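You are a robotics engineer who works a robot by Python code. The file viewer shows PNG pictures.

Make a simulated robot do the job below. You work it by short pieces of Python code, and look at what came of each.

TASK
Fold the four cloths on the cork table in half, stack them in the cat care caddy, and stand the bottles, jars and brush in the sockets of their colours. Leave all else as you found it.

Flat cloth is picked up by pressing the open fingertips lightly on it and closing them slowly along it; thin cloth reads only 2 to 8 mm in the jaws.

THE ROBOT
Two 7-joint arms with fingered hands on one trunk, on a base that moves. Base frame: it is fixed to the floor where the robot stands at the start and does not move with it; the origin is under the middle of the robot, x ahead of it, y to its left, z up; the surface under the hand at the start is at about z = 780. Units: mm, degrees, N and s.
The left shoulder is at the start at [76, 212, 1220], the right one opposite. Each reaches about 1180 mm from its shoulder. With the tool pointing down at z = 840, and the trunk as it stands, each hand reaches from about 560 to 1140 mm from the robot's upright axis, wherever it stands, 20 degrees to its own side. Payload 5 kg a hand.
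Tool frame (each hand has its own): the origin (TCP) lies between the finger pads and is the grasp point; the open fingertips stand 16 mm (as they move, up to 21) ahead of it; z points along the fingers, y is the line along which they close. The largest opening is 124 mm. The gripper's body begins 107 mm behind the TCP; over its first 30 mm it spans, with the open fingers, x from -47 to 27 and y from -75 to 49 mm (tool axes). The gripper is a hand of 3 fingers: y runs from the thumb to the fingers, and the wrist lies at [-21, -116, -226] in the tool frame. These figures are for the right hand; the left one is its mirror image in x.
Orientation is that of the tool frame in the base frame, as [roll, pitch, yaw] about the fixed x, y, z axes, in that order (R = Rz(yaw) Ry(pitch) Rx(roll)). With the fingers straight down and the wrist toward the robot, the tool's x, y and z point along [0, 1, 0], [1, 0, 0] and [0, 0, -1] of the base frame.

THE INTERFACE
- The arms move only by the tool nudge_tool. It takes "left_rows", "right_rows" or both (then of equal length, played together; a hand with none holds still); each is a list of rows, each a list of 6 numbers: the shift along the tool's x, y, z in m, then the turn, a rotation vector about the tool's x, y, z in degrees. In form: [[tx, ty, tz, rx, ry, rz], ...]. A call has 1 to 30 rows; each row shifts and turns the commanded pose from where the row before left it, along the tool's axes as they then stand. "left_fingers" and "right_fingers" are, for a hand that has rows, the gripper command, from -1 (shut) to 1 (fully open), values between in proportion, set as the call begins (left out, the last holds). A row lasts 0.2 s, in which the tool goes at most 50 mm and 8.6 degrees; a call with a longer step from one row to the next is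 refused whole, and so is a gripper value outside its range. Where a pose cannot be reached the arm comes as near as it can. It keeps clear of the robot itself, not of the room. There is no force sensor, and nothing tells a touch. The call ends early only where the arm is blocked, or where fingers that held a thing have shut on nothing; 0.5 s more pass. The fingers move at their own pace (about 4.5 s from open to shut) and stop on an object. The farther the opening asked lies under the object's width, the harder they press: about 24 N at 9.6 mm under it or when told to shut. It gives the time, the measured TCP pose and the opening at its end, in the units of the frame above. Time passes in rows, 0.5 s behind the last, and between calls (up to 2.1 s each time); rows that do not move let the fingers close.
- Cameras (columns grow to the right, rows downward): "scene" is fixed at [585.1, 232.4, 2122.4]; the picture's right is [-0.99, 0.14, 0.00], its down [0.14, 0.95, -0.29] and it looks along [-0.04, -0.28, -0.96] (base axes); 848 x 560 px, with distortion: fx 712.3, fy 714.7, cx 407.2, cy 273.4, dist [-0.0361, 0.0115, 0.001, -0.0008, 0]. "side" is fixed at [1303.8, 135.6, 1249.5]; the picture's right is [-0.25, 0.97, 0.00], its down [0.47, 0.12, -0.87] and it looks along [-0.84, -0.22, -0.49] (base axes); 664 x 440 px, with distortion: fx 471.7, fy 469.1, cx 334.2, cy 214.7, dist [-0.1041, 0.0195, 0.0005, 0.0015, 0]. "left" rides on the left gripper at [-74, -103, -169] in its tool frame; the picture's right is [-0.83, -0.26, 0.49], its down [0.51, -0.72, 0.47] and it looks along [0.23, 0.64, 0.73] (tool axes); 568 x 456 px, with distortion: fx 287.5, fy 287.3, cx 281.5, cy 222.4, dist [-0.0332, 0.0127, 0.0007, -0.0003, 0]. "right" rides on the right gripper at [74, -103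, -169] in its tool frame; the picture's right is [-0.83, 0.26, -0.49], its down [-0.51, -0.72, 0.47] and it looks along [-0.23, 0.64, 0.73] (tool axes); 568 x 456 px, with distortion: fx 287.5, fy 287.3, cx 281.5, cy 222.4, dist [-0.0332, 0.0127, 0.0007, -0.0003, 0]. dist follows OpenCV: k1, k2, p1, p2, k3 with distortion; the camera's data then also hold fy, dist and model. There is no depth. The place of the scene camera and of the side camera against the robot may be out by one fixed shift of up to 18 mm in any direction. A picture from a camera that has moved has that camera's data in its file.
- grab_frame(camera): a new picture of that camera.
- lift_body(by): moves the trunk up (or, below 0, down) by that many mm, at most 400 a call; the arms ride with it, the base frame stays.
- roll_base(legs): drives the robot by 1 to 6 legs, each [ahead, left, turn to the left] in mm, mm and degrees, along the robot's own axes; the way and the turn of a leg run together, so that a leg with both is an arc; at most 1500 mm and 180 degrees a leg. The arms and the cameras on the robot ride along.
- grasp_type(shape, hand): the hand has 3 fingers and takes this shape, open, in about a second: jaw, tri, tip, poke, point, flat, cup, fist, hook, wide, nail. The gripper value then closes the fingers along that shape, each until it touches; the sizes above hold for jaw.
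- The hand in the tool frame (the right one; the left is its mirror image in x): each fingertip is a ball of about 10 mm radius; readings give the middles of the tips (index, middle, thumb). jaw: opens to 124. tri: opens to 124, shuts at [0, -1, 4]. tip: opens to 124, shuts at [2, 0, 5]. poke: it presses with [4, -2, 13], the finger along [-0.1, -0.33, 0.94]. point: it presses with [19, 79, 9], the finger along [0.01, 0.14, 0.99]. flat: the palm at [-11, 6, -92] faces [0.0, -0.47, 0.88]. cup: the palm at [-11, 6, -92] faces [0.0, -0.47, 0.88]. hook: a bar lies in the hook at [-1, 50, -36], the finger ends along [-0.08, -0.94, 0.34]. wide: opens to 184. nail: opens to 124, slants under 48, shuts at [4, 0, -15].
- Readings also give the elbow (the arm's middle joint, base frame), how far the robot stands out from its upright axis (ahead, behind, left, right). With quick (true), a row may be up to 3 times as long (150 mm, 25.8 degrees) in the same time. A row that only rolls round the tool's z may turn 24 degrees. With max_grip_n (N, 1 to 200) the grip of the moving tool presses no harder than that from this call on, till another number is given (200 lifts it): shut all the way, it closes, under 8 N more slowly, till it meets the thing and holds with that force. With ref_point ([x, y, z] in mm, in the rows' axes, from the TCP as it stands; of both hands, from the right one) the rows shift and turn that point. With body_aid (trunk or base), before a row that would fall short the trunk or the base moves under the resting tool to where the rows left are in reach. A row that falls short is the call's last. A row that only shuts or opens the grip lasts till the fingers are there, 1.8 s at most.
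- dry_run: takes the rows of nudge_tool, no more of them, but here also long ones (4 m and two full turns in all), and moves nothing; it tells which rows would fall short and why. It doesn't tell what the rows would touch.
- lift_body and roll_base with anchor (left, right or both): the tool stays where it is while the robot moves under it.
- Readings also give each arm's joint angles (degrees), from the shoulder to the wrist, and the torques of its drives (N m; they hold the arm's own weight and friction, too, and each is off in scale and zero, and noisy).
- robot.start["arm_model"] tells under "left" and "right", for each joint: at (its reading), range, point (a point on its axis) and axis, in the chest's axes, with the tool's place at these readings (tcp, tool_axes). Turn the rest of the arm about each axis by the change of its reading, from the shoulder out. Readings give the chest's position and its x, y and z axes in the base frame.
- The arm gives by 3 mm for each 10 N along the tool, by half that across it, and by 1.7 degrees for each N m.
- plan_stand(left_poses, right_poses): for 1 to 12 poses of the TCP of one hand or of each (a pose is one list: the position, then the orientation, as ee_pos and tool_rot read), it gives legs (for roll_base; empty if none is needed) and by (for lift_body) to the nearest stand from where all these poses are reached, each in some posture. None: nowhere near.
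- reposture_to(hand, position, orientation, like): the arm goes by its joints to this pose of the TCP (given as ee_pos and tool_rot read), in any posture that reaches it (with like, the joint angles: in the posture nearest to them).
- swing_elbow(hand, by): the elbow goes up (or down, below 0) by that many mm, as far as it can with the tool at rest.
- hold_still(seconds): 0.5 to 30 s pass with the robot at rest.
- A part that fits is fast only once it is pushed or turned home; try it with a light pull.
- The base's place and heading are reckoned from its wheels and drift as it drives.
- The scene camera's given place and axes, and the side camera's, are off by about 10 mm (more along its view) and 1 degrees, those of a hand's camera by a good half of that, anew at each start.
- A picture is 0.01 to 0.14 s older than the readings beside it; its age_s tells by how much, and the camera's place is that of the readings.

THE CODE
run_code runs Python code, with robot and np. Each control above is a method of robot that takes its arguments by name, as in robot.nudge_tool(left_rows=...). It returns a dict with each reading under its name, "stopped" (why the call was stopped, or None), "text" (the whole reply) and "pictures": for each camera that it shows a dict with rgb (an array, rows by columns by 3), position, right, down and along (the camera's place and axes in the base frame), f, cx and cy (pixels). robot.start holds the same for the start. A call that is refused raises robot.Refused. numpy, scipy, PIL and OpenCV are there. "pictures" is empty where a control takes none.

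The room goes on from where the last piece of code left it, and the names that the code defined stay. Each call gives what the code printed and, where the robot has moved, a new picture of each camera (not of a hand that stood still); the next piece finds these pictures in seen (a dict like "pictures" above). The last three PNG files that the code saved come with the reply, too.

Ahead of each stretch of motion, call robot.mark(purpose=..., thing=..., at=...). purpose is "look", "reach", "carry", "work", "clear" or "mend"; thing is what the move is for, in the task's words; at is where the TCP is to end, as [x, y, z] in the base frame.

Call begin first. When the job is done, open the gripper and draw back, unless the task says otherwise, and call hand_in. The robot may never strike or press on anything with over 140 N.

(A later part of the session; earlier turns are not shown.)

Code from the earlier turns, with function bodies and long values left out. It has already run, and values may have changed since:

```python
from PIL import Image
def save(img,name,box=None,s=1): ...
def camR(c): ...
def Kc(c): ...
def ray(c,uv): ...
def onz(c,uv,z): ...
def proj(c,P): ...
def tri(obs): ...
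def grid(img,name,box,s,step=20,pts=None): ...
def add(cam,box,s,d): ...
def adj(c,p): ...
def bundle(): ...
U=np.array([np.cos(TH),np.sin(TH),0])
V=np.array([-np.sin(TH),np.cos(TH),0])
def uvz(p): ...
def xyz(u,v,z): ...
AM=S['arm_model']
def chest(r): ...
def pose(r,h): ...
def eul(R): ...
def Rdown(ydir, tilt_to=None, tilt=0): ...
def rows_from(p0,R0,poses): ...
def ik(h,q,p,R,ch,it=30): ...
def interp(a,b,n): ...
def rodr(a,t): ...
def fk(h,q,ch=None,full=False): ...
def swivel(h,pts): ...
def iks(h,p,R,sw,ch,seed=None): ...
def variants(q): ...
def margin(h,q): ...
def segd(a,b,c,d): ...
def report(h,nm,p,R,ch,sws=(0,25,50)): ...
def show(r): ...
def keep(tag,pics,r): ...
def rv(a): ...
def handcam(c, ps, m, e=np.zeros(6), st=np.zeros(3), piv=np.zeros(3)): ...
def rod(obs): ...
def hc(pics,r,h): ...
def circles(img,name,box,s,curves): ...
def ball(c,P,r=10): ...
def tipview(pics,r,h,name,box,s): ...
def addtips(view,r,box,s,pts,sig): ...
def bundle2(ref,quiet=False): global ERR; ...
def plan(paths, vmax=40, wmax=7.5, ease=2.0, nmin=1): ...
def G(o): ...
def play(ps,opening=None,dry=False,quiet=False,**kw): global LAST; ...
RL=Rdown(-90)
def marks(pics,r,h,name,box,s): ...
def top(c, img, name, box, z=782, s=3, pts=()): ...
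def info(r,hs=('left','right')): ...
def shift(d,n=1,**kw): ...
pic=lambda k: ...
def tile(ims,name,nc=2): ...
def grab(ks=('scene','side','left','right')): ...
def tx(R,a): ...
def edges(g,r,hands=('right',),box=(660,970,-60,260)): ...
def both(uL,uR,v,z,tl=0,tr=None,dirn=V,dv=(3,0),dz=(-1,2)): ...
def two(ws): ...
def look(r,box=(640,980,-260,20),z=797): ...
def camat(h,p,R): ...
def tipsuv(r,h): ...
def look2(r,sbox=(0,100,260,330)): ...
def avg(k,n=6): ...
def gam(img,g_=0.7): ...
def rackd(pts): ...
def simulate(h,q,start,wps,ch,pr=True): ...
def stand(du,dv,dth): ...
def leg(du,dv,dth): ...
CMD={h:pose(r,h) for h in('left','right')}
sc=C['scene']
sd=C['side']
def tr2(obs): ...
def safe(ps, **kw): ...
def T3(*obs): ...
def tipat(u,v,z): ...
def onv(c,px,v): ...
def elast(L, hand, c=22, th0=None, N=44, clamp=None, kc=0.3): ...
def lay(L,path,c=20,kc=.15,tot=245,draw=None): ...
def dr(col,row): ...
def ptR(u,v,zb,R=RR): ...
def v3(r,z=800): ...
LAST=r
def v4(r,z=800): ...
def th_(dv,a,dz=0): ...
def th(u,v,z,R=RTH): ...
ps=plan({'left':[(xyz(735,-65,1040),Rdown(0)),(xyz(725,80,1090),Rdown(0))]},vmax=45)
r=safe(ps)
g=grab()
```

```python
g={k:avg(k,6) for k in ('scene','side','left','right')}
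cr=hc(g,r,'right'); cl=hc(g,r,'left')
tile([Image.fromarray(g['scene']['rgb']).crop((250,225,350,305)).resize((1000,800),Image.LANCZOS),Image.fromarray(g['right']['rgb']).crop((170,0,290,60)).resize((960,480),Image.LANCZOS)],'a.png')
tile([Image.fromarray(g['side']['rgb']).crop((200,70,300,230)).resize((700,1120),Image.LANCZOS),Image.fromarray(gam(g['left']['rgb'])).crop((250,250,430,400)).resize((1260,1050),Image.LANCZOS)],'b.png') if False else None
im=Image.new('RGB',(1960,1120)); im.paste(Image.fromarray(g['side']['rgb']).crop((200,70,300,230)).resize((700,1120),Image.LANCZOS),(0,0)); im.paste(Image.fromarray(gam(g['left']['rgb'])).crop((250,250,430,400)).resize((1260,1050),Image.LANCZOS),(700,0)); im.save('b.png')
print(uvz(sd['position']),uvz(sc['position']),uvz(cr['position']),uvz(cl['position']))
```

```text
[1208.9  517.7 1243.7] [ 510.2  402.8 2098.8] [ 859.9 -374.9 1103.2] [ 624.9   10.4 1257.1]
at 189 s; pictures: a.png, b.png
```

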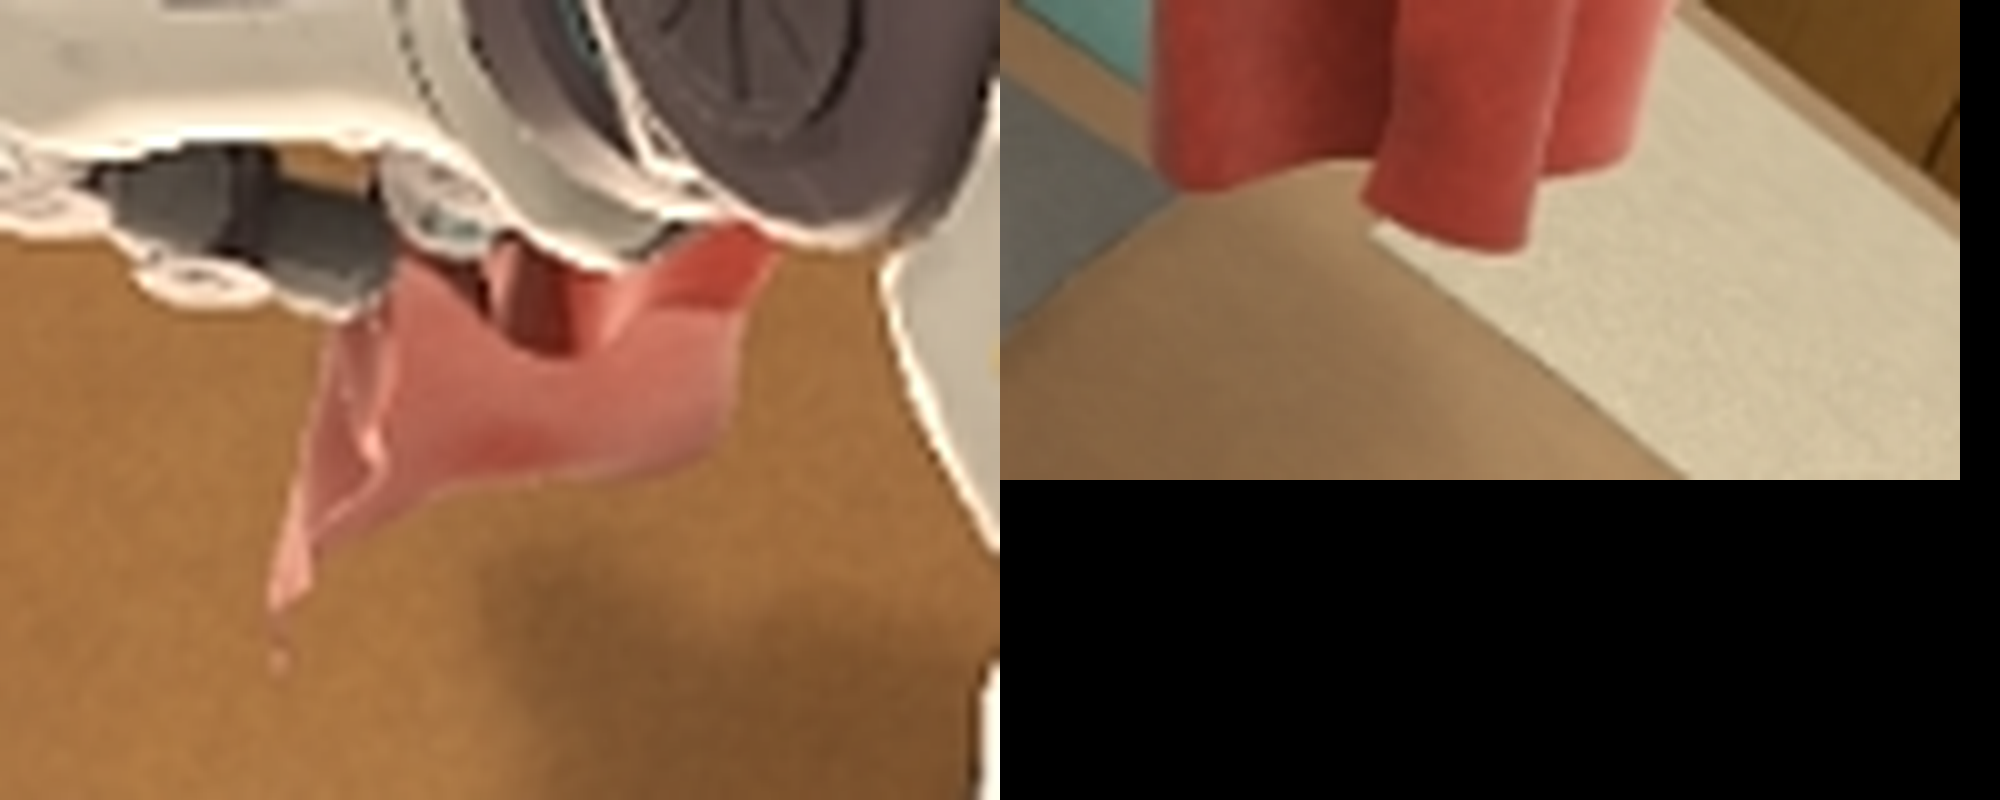

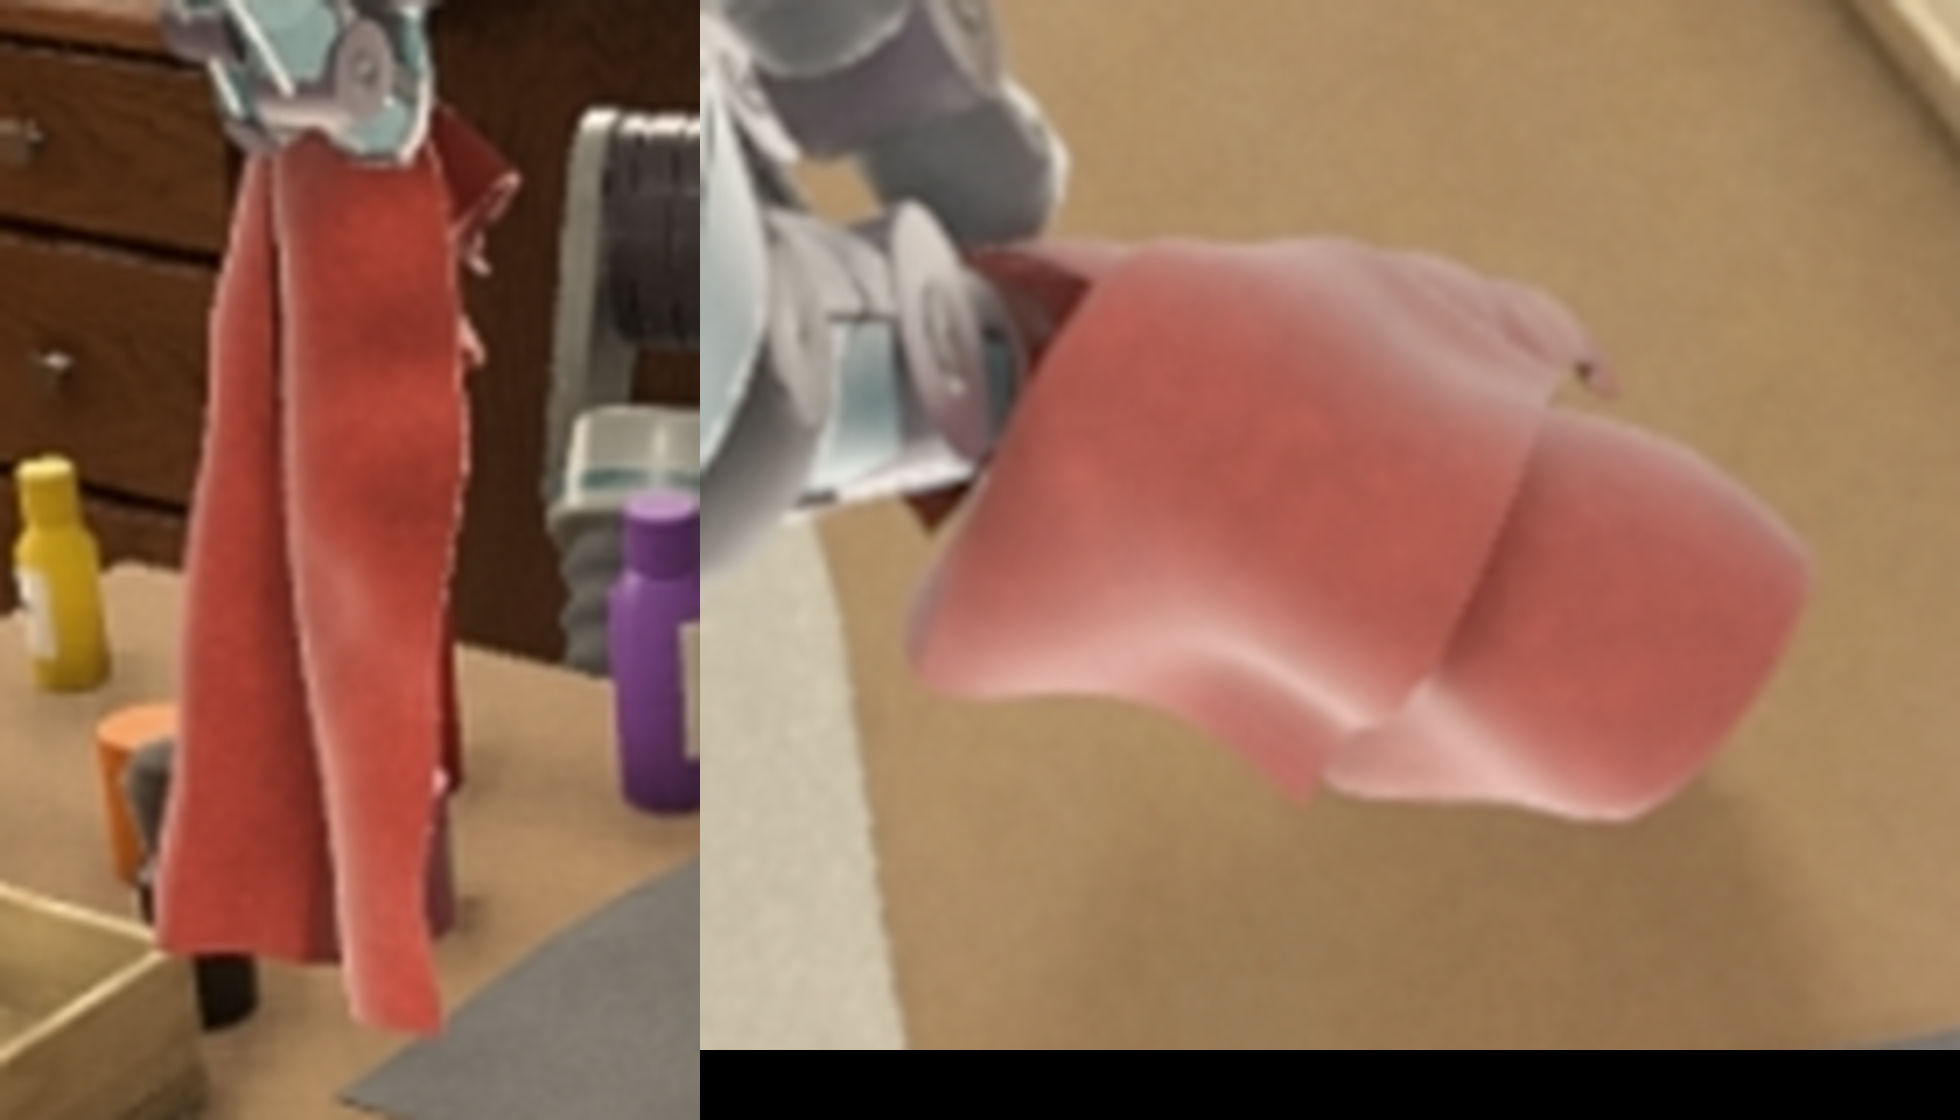

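```python
print(T3((sd,(262.9,217.1)),(sc,(277.5,291.5))))
print(T3((sd,(250.5,215.5)),(sc,(279,283))), T3((sd,(250.5,215.5)),(cr,(248,20))))
print(T3((sd,(222.5,205.5)),(cr,(235,31))))
g2={k:pic(k) for k in ('scene','side','right')}
tile([Image.fromarray(g2['side']['rgb']).crop((200,70,300,230)).resize((600,960),Image.LANCZOS),Image.fromarray(g2['scene']['rgb']).crop((250,225,350,305)).resize((900,720),Image.LANCZOS)],'b.png')
print(uvz(pose(r,'left')[0]))
```

```text
(array([761.1, 123.6, 904.1]), [0.2, 0.2])
(array([763.6, 105.4, 901.9]), [2.4, 2.4]) (array([765.3, 104.8, 904.4]), [1.1, 1.1])
(array([765.6,  49.6, 905.1]), [0.5, 0.5])
[ 725.5   79.5 1090.6]
at 189 s; pictures: b.png
```

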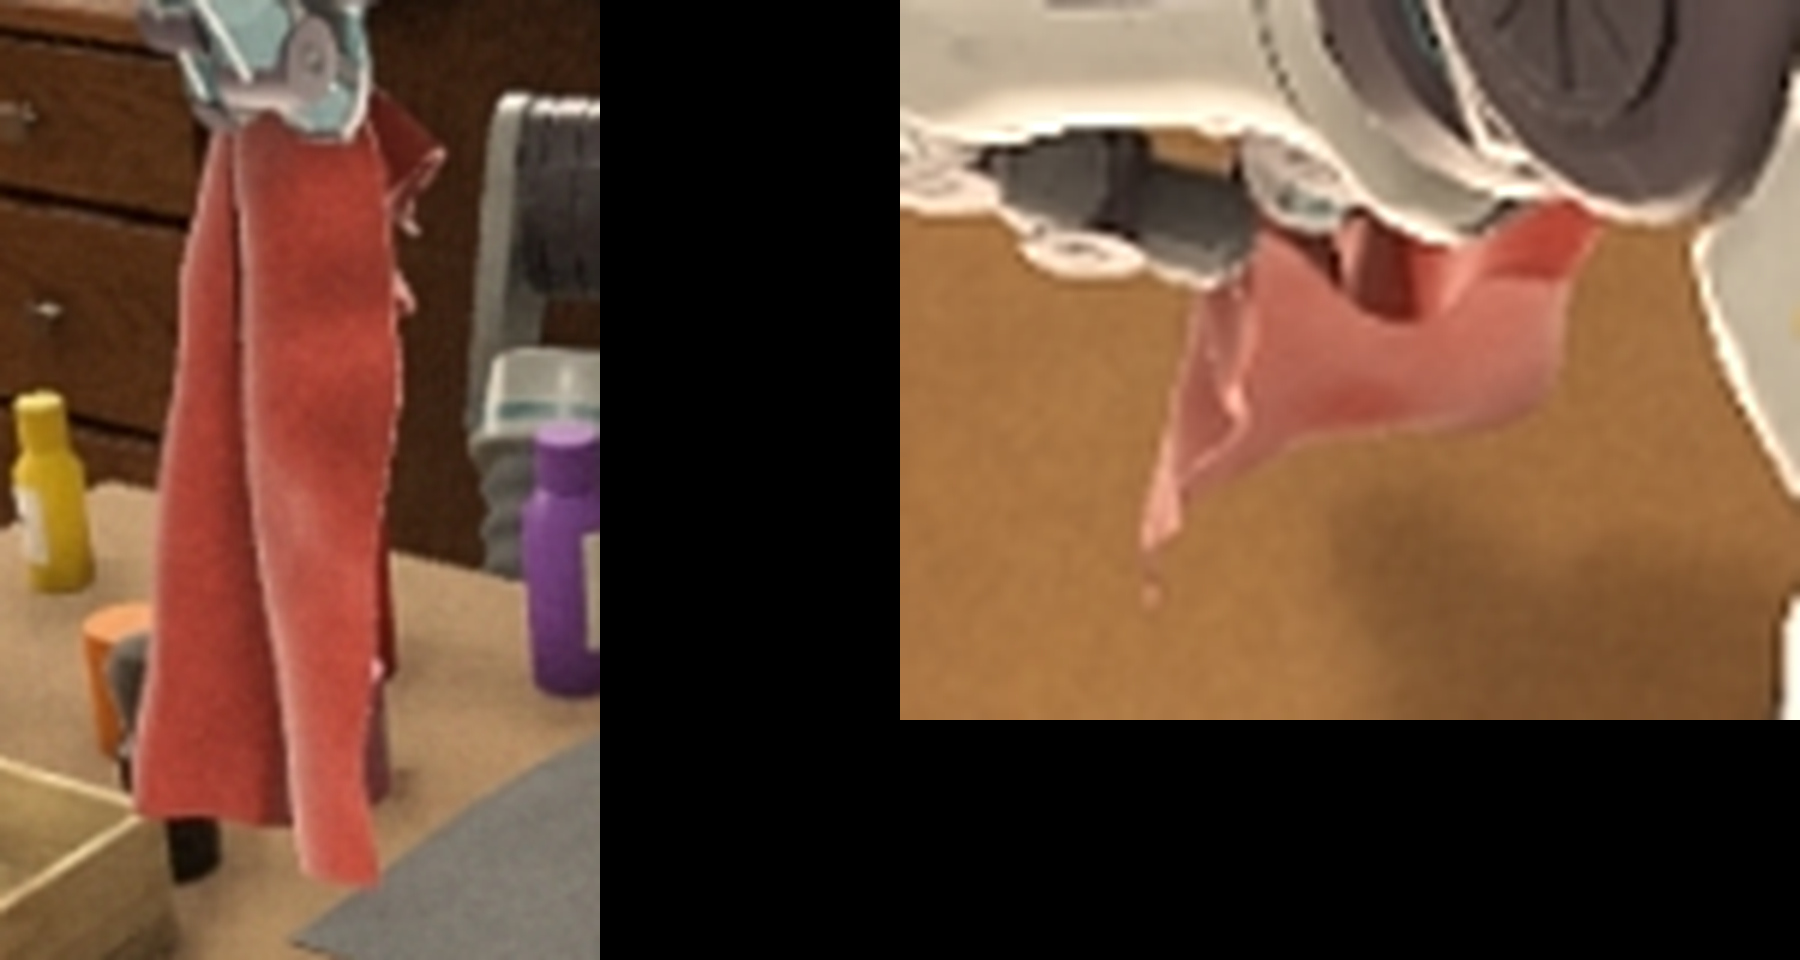

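```python
def dirv(a): return np.cos(np.radians(a))*U+np.sin(np.radians(a))*V
ch=chest(LAST)
for v in (40,80):
    q=simulate('left',np.array(LAST['left_joint angles']),CMD['left'],[('RL',(xyz(735,v,1090),RL))],ch)
for yd,t in ((55,50),(55,65),(70,55),(90,55)):
    Rg=Rdown(yd,dirv(yd+90),t); pc=xyz(772,40,922)
    print(yd,t); q=simulate('right',np.array(LAST['right_joint angles']),CMD['right'],[('pre',(pc-70*Rg[:,2],Rg)),('in',(pc,Rg)),('up',(xyz(860,80,1130),Rdown(90,-U,10)))],ch)
print([ (j['range']) for j in AM['left']['joints']] if 'joints' in AM['left'] else AM['left'].keys())
```

```text
left RL [119.  24. -80.  87. 120. -79. -55.] err 0.0 elbow [ 379.  374. 1234.] rack 131
left RL [119.  26. -80.  85. 121. -81. -59.] err 0.0 elbow [ 365.  386. 1233.] rack 131
55 50
right pre [101.  59. -82.  95. 129. -42.   3.] err 0.0 elbow [ 682. -574. 1145.] rack 706
right in [ 99.  57. -85.  99. 125. -35.   5.] err 0.0 elbow [ 685. -562. 1130.] rack 674
right up [124.  41. -84.  82. 114. -69. -19.] err 0.0 elbow [ 734. -429. 1264.] rack 516
55 65
right pre [ 92.  57. -76.  88. 147. -46.  -9.] err 0.0 elbow [ 676. -567. 1101.] rack 730
right in [ 91.  56. -78.  94. 145. -39.  -8.] err 0.0 elbow [ 676. -560. 1088.] rack 690
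right up [127.  41. -88.  82. 117. -67. -20.] err 0.0 elbow [ 732. -431. 1281.] rack 516
70 55
right pre [ 99.  50. -78.  80. 140. -61. -13.] err 0.0 elbow [ 705. -507. 1118.] rack 678
right in [ 96.  51. -80.  87. 138. -54. -12.] err 0.0 elbow [ 698. -515. 1102.] rack 651
right up [125.  41. -85.  82. 115. -68. -20.] err 0.0 elbow [ 734. -430. 1268.] rack 516
90 55
right pre [102.  37. -78.  61. 141. -84. -25.] err 0.0 elbow [ 728. -400. 1116.] rack 612
right in [ 98.  41. -79.  73. 140. -76. -23.] err 0.1 elbow [ 718. -436. 1095.] rack 599
right up [124.  41. -84.  82. 114. -69. -19.] err 0.0 elbow [ 734. -429. 1265.] rack 516
dict_keys(['at', 'range', 'point', 'axis', 'slides', 'tcp', 'tool_axes'])
at 189 s; pictures: none, as the robot has not moved
```

```python
Rg=Rdown(65,dirv(155),55); pc=xyz(773,58,922)
pre=pc-85*Rg[:,2]
robot.mark(purpose='mend',thing='red cloth',at=pc.tolist())
ps=plan({'left':[(xyz(735,80,1090),Rdown(-80))],'right':[(pre,Rg)]},vmax=40,wmax=7.5)
print(uvz(pre), play(ps,dry=True))
r=safe(ps,opening={'right':45}); info(r)
def crop(img,box,s): 
    im=Image.fromarray(img).crop(box); return im.resize((int(im.width*s),int(im.height*s)),Image.LANCZOS)
g=grab()
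tile([crop(g['right']['rgb'],(0,0,568,456),1.6),crop(g['side']['rgb'],(130,60,330,260),4)],'a.png')
```

```text
dry 13 every row is in reach
[836.1  28.6 970.8] True
t 192.2 stopped None base [30.6, -225.9, 11.5] chest [87.1, -213.5, 1231.0]
  left [ 734.9   79.1 1090.5] dev [-0.1 -0.9  0.5] [ 0.1  0.2 -0.1] open 0.0 q [119, 29, -79, 90, 117, -76, -48] elb [ 350.  399. 1232.]
  right [836.6  28.9 971.2] dev [0.5 0.3 0.4] [0.  0.1 0.1] open 44.1 q [101, 51, -80, 82, 140, -56, -9] elb [ 705. -514. 1128.]
  left cmd z 1090.0 dev [-0.1 -0.9  0.5] rot [ 0.1  0.2 -0.1] op 0.0 [[-10.2, 3.6, 5.1], [16.8, 3.0, 5.0], [2.4, -11.7, 4.2]] [28.4, -5.3, 23.03, -3.04, 0.73, 0.56, 0.69]
  right cmd z 970.8 dev [0.5 0.3 0.4] rot [0.  0.1 0.1] op 44.1 [[9.5, 32.4, 5.1], [-15.7, 32.4, 5.3], [-0.3, -33.0, 3.9]] [36.35, 6.89, 17.34, 5.29, 1.46, 0.46, 0.06]
at 193 s; pictures: scene, right, left, side, a.png
```

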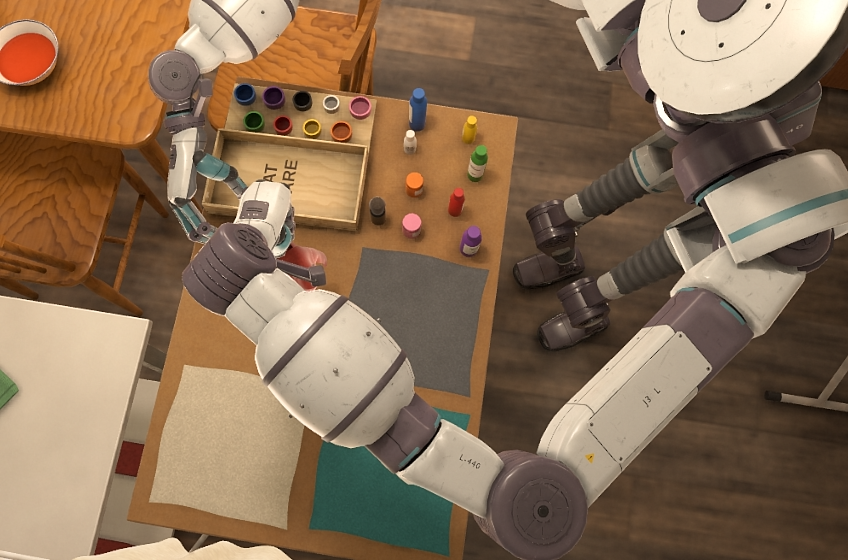

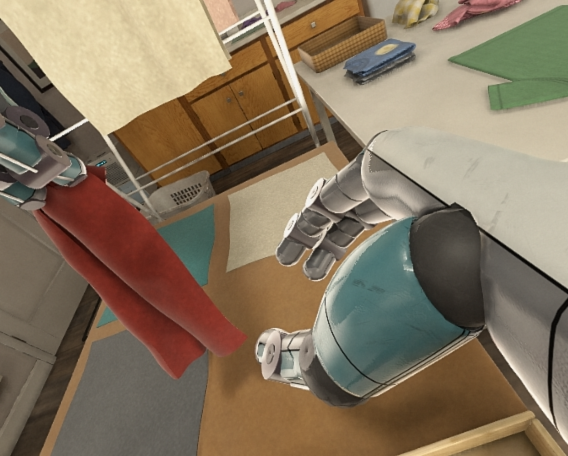

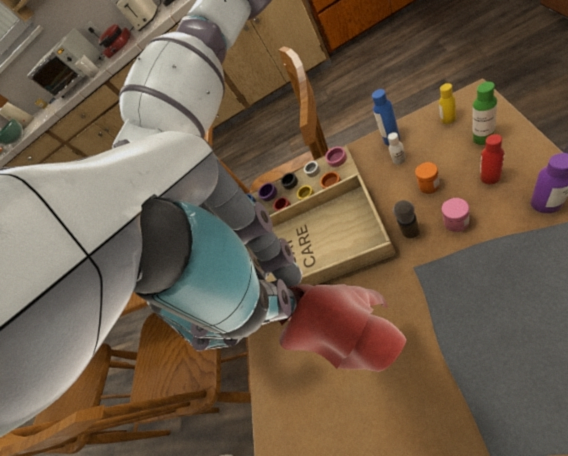

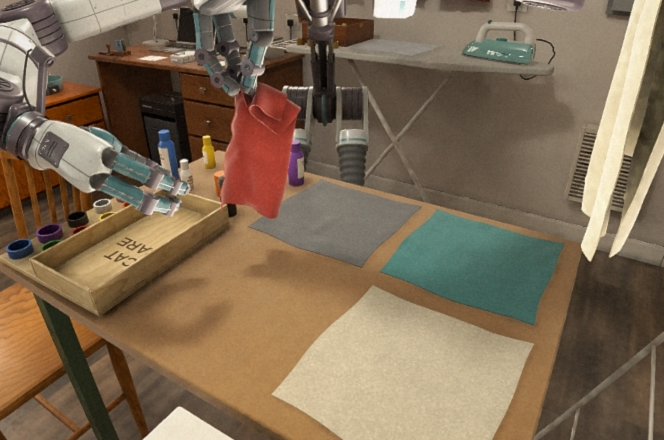

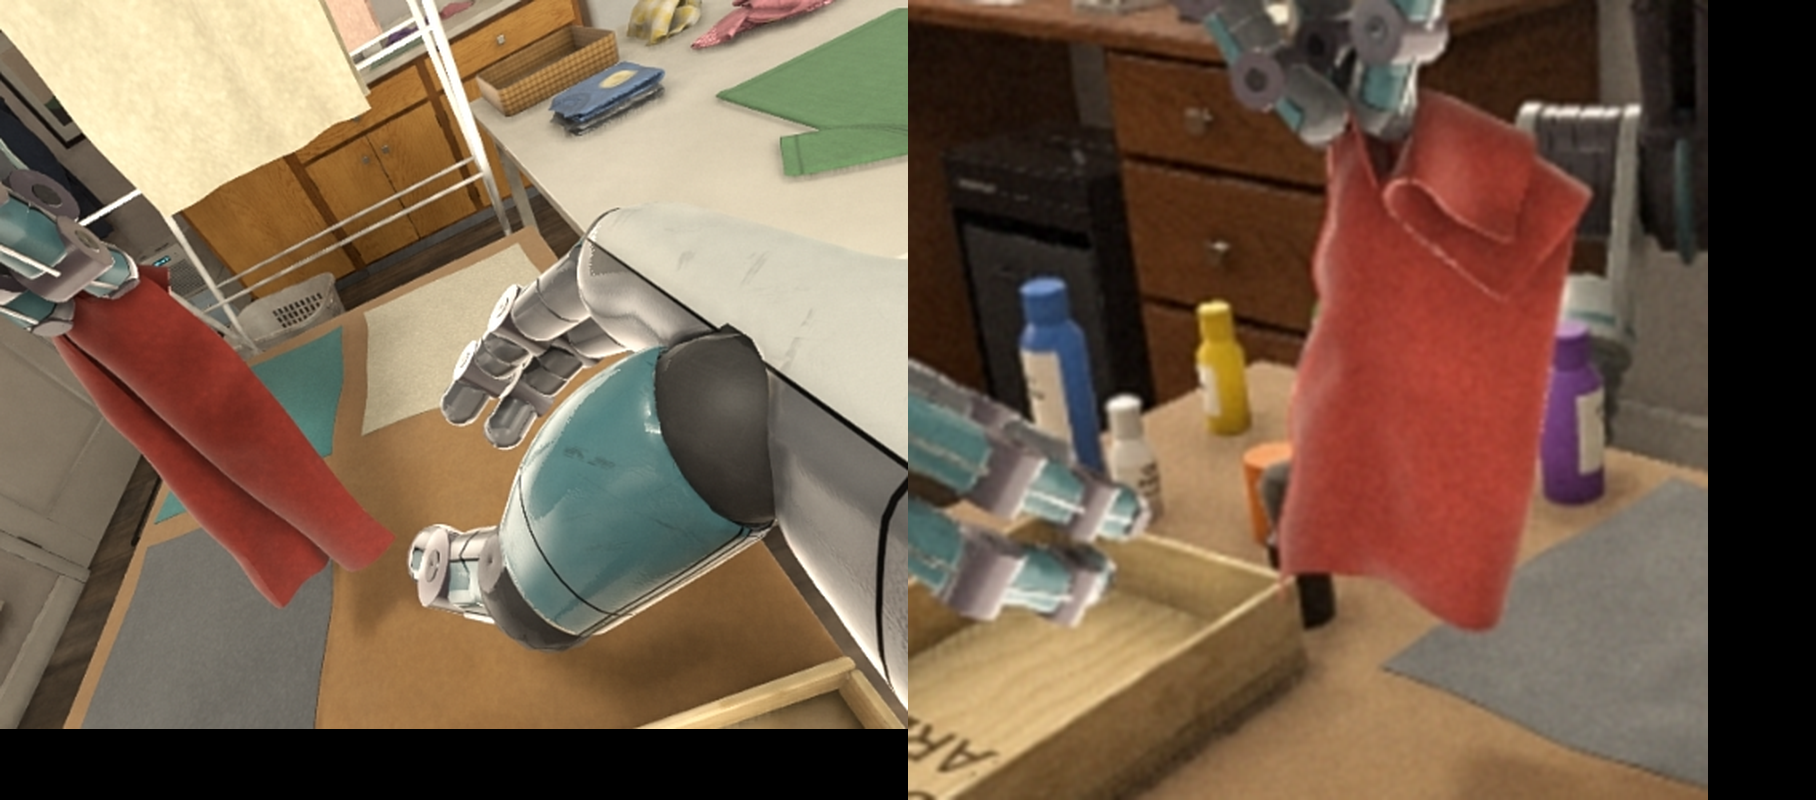

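```python
g={k:avg(k,5) for k in ('scene','side','left','right')}
cr=hc(g,r,'right'); cl=hc(g,r,'left')
tile([crop(g['right']['rgb'],(130,260,290,400),6),crop(g['side']['rgb'],(190,130,300,240),8)],'a.png')
tile([crop(gam(g['left']['rgb']),(250,250,430,400),5),crop(g['side']['rgb'],(210,70,320,160),8)],'b.png')
```

```text
at 193 s; pictures: a.png, b.png
```

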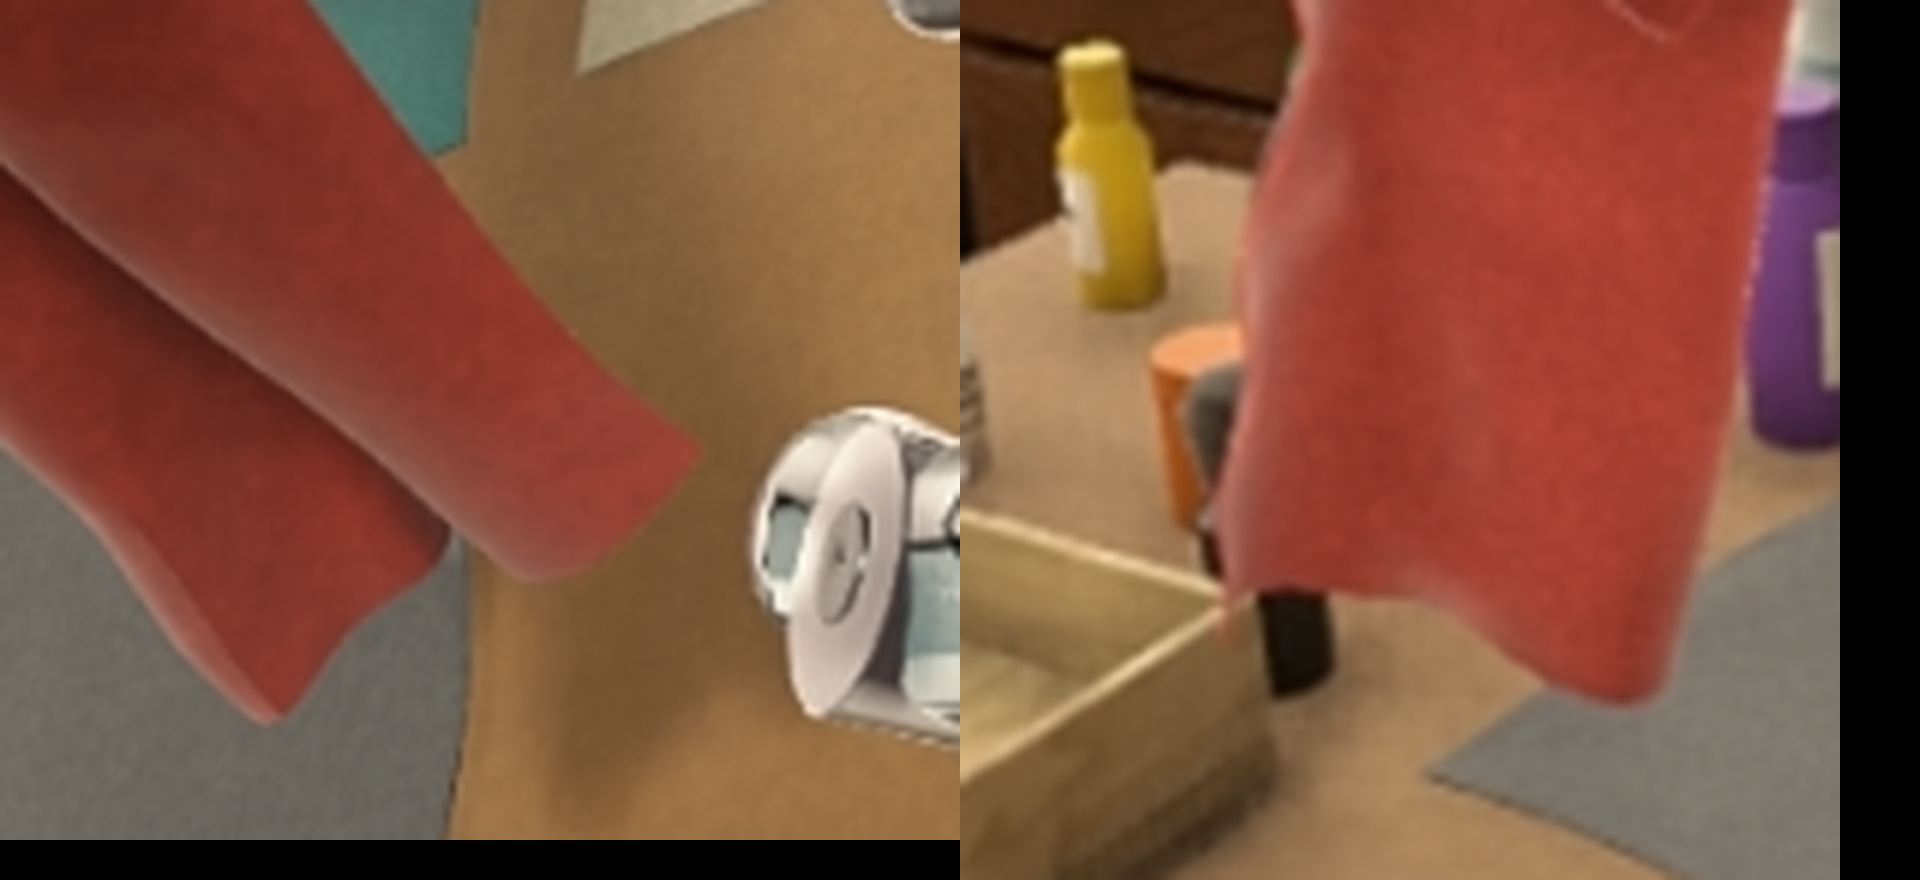

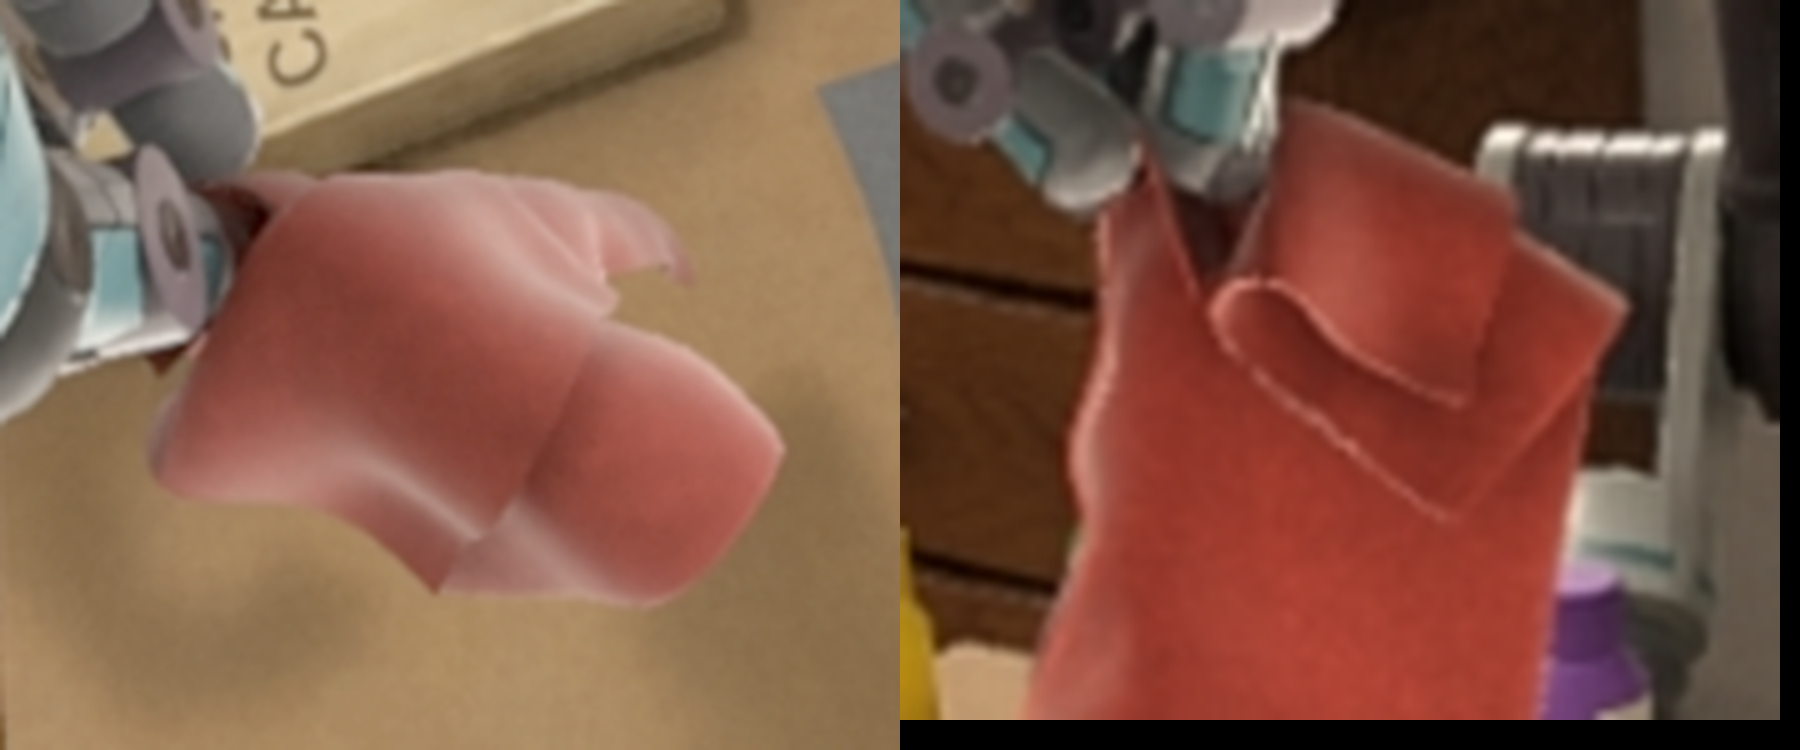

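```python
P,e=T3((cr,(246.0,335.0)),(sd,(222.4,209.5))); print(P,e)
for px in [(699,453),(660,505),(620,545),(570,577),(530,582),(490,560),(440,550),(380,605),(280,720)]:
    print(px, uvz(np.ravel(onz(cr,np.array([130+px[0]/6-.5,260+px[1]/6-.5]),P[2]))).round(1))
for px in [(1250,592),(1330,590),(1430,600),(1540,680),(1630,705)]:
    print(px, uvz(np.ravel(onz(sd,np.array([190+(px[0]-960)/8-.5,130+px[1]/8-.5]),P[2]))).round(1))
# side edge
for px in [(600,365),(520,275),(430,160)]:
    d=ray(cr,np.array([130+px[0]/6-.5,260+px[1]/6-.5])); d=np.ravel(d)[-3:]
    print(px,[ (z,uvz(np.ravel(onz(cr,np.array([130+px[0]/6-.5,260+px[1]/6-.5]),z)))[:2].round(0)) for z in (920,935,950,965,980)])
```

```text
[771.2  54.8 902.7] [1.1, 1.1]
(699, 453) [769.9  55.6 902.7]
(660, 505) [763.2  49.6 902.7]
(620, 545) [756.4  45.7 902.7]
(570, 577) [748.   43.5 902.7]
(530, 582) [741.2  44.9 902.7]
(490, 560) [734.   50.7 902.7]
(440, 550) [724.9  55.2 902.7]
(380, 605) [714.6  49.8 902.7]
(280, 720) [698.6  37.4 902.7]
(1250, 592) [756.   46.6 902.7]
(1330, 590) [747.4  59.3 902.7]
(1430, 600) [740.5  78.5 902.7]
(1540, 680) [753.8 116.1 902.7]
(1630, 705) [752.6 135.9 902.7]
(600, 365) [(920, array([763.,  64.])), (935, array([772.,  53.])), (950, array([781.,  41.])), (965, array([789.,  30.])), (980, array([798.,  19.]))]
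(520, 275) [(920, array([749.,  86.])), (935, array([758.,  73.])), (950, array([768.,  60.])), (965, array([778.,  47.])), (980, array([788.,  34.]))]
(430, 160) [(920, array([729., 118.])), (935, array([740., 102.])), (950, array([752.,  87.])), (965, array([763.,  72.])), (980, array([774.,  56.]))]
at 193 s; pictures: none, as the robot has not moved
```

```python
Rg=Rdown(92,dirv(182),50); pc=xyz(757.5,52.5,923)
ch=chest(LAST)
simulate('right',np.array(LAST['right_joint angles']),CMD['right'],[('pre',(pc-40*Rg[:,2],Rg)),('in',(pc,Rg))],ch)
ps=plan({'right':[(pc-40*Rg[:,2],Rg),(pc,Rg)]},vmax=22,wmax=7)
ok=play(ps,dry=True)
if ok:
    robot.mark(purpose='mend',thing='red cloth',at=pc.tolist())
    r=safe(ps,opening={'right':34}); info(r,('right',))
    g=grab(); tile([crop(g['right']['rgb'],(150,220,350,400),4.5),crop(g['side']['rgb'],(170,130,300,240),7)],'a.png')
```

```text
right pre [103.  39. -81.  71. 138. -77. -25.] err 0.0 elbow [ 727. -418. 1122.] rack 581
right in [101.  41. -82.  76. 138. -73. -24.] err 0.0 elbow [ 722. -433. 1110.] rack 576
dry 9 every row is in reach
t 195.5 stopped None base [30.6, -225.9, 11.5] chest [87.0, -213.5, 1231.5]
  left [ 734.9   79.2 1090.4] dev [-0.1 -0.8  0.4] [ 0.1  0.2 -0.2] open 0.0 q [119, 29, -79, 90, 117, -76, -48] elb [ 350.  399. 1232.]
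  right [757.7  52.  923.5] dev [ 0.2 -0.5  0.5] [ 0.1  0.1 -0.1] open 34.2 q [101, 41, -81, 76, 137, -73, -24] elb [ 721. -433. 1109.]
  right cmd z 923.0 dev [ 0.2 -0.5  0.5] rot [ 0.1  0.1 -0.1] op 34.2 [[9.8, 26.2, 4.6], [-16.2, 27.3, 5.1], [0.1, -28.0, 3.3]] [39.09, 3.83, 16.3, 5.16, 1.87, -0.08, 0.07]
at 196 s; pictures: scene, right, side, a.png
```

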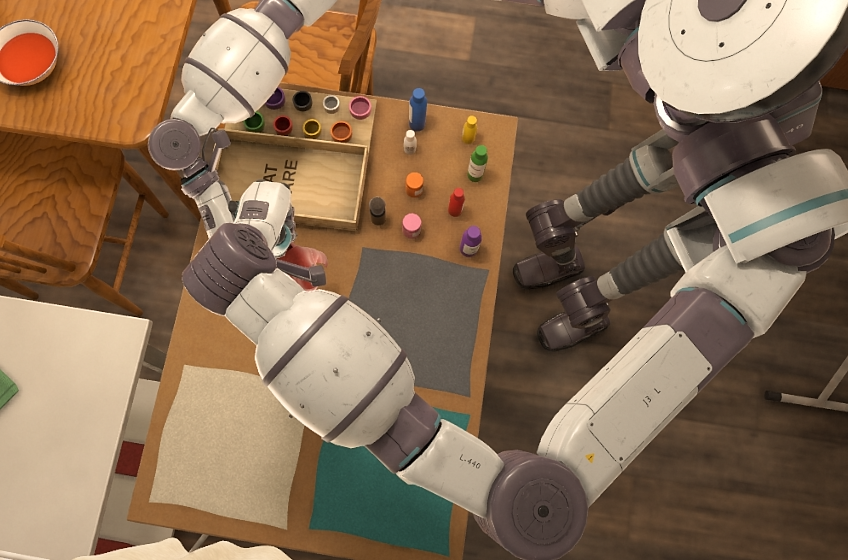

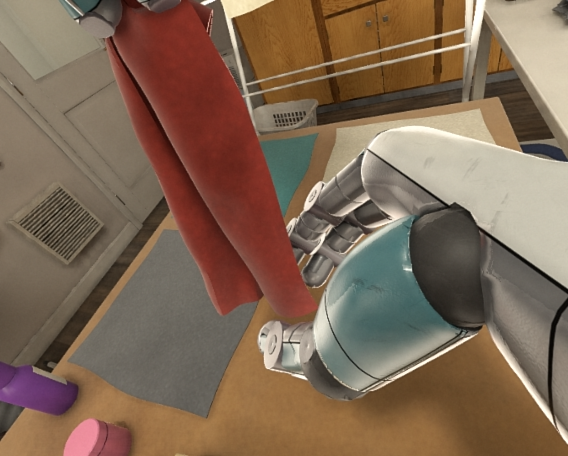

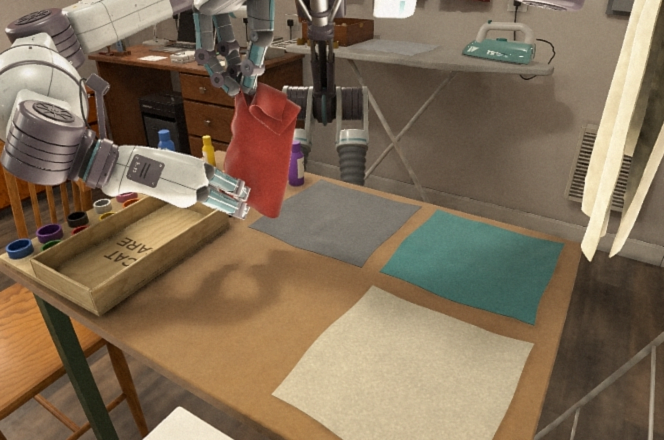

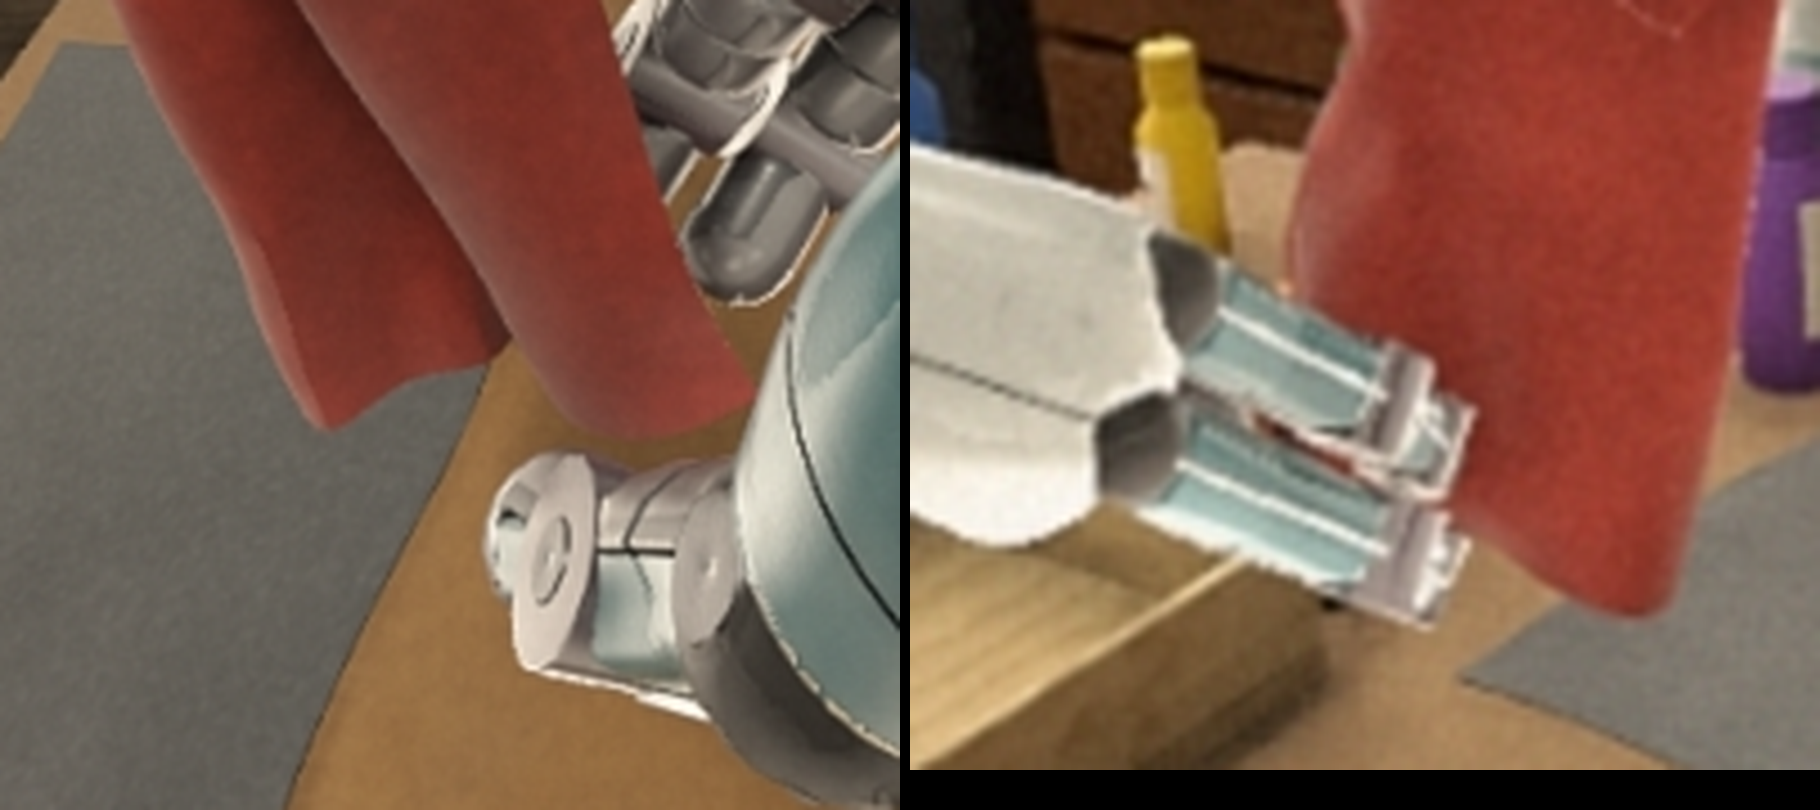

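```python
robot.mark(purpose='mend',thing='red cloth',at=xyz(885,95,1090).tolist())
r=safe({'right':[CMD['right']]},opening={'right':0}); info(r,('right',))
g=grab(); tile([crop(g['right']['rgb'],(150,220,350,400),4.5),crop(g['side']['rgb'],(170,130,300,240),7)],'a.png')
print(G(0))
```

```text
t 197.9 stopped None base [30.6, -225.9, 11.5] chest [87.0, -213.5, 1231.5]
  left [ 734.9   79.2 1090.2] dev [-0.1 -0.8  0.2] [ 0.1  0.2 -0.2] open 0.0 q [119, 29, -79, 90, 117, -76, -48] elb [ 350.  399. 1232.]
  right [757.6  52.2 923.7] dev [ 0.1 -0.3  0.7] [ 0.1  0.1 -0.1] open 0.0 q [101, 41, -81, 76, 137, -73, -24] elb [ 722. -433. 1109.]
  right cmd z 923.0 dev [ 0.1 -0.3  0.7] rot [ 0.1  0.1 -0.1] op 0.0 [[8.9, 5.1, 5.0], [-15.0, 2.8, 4.6], [-1.1, -9.2, 3.7]] [39.68, 4.62, 15.94, 5.12, 1.67, -0.01, 0.1]
-1.0
at 198 s; pictures: scene, right, side, a.png
```

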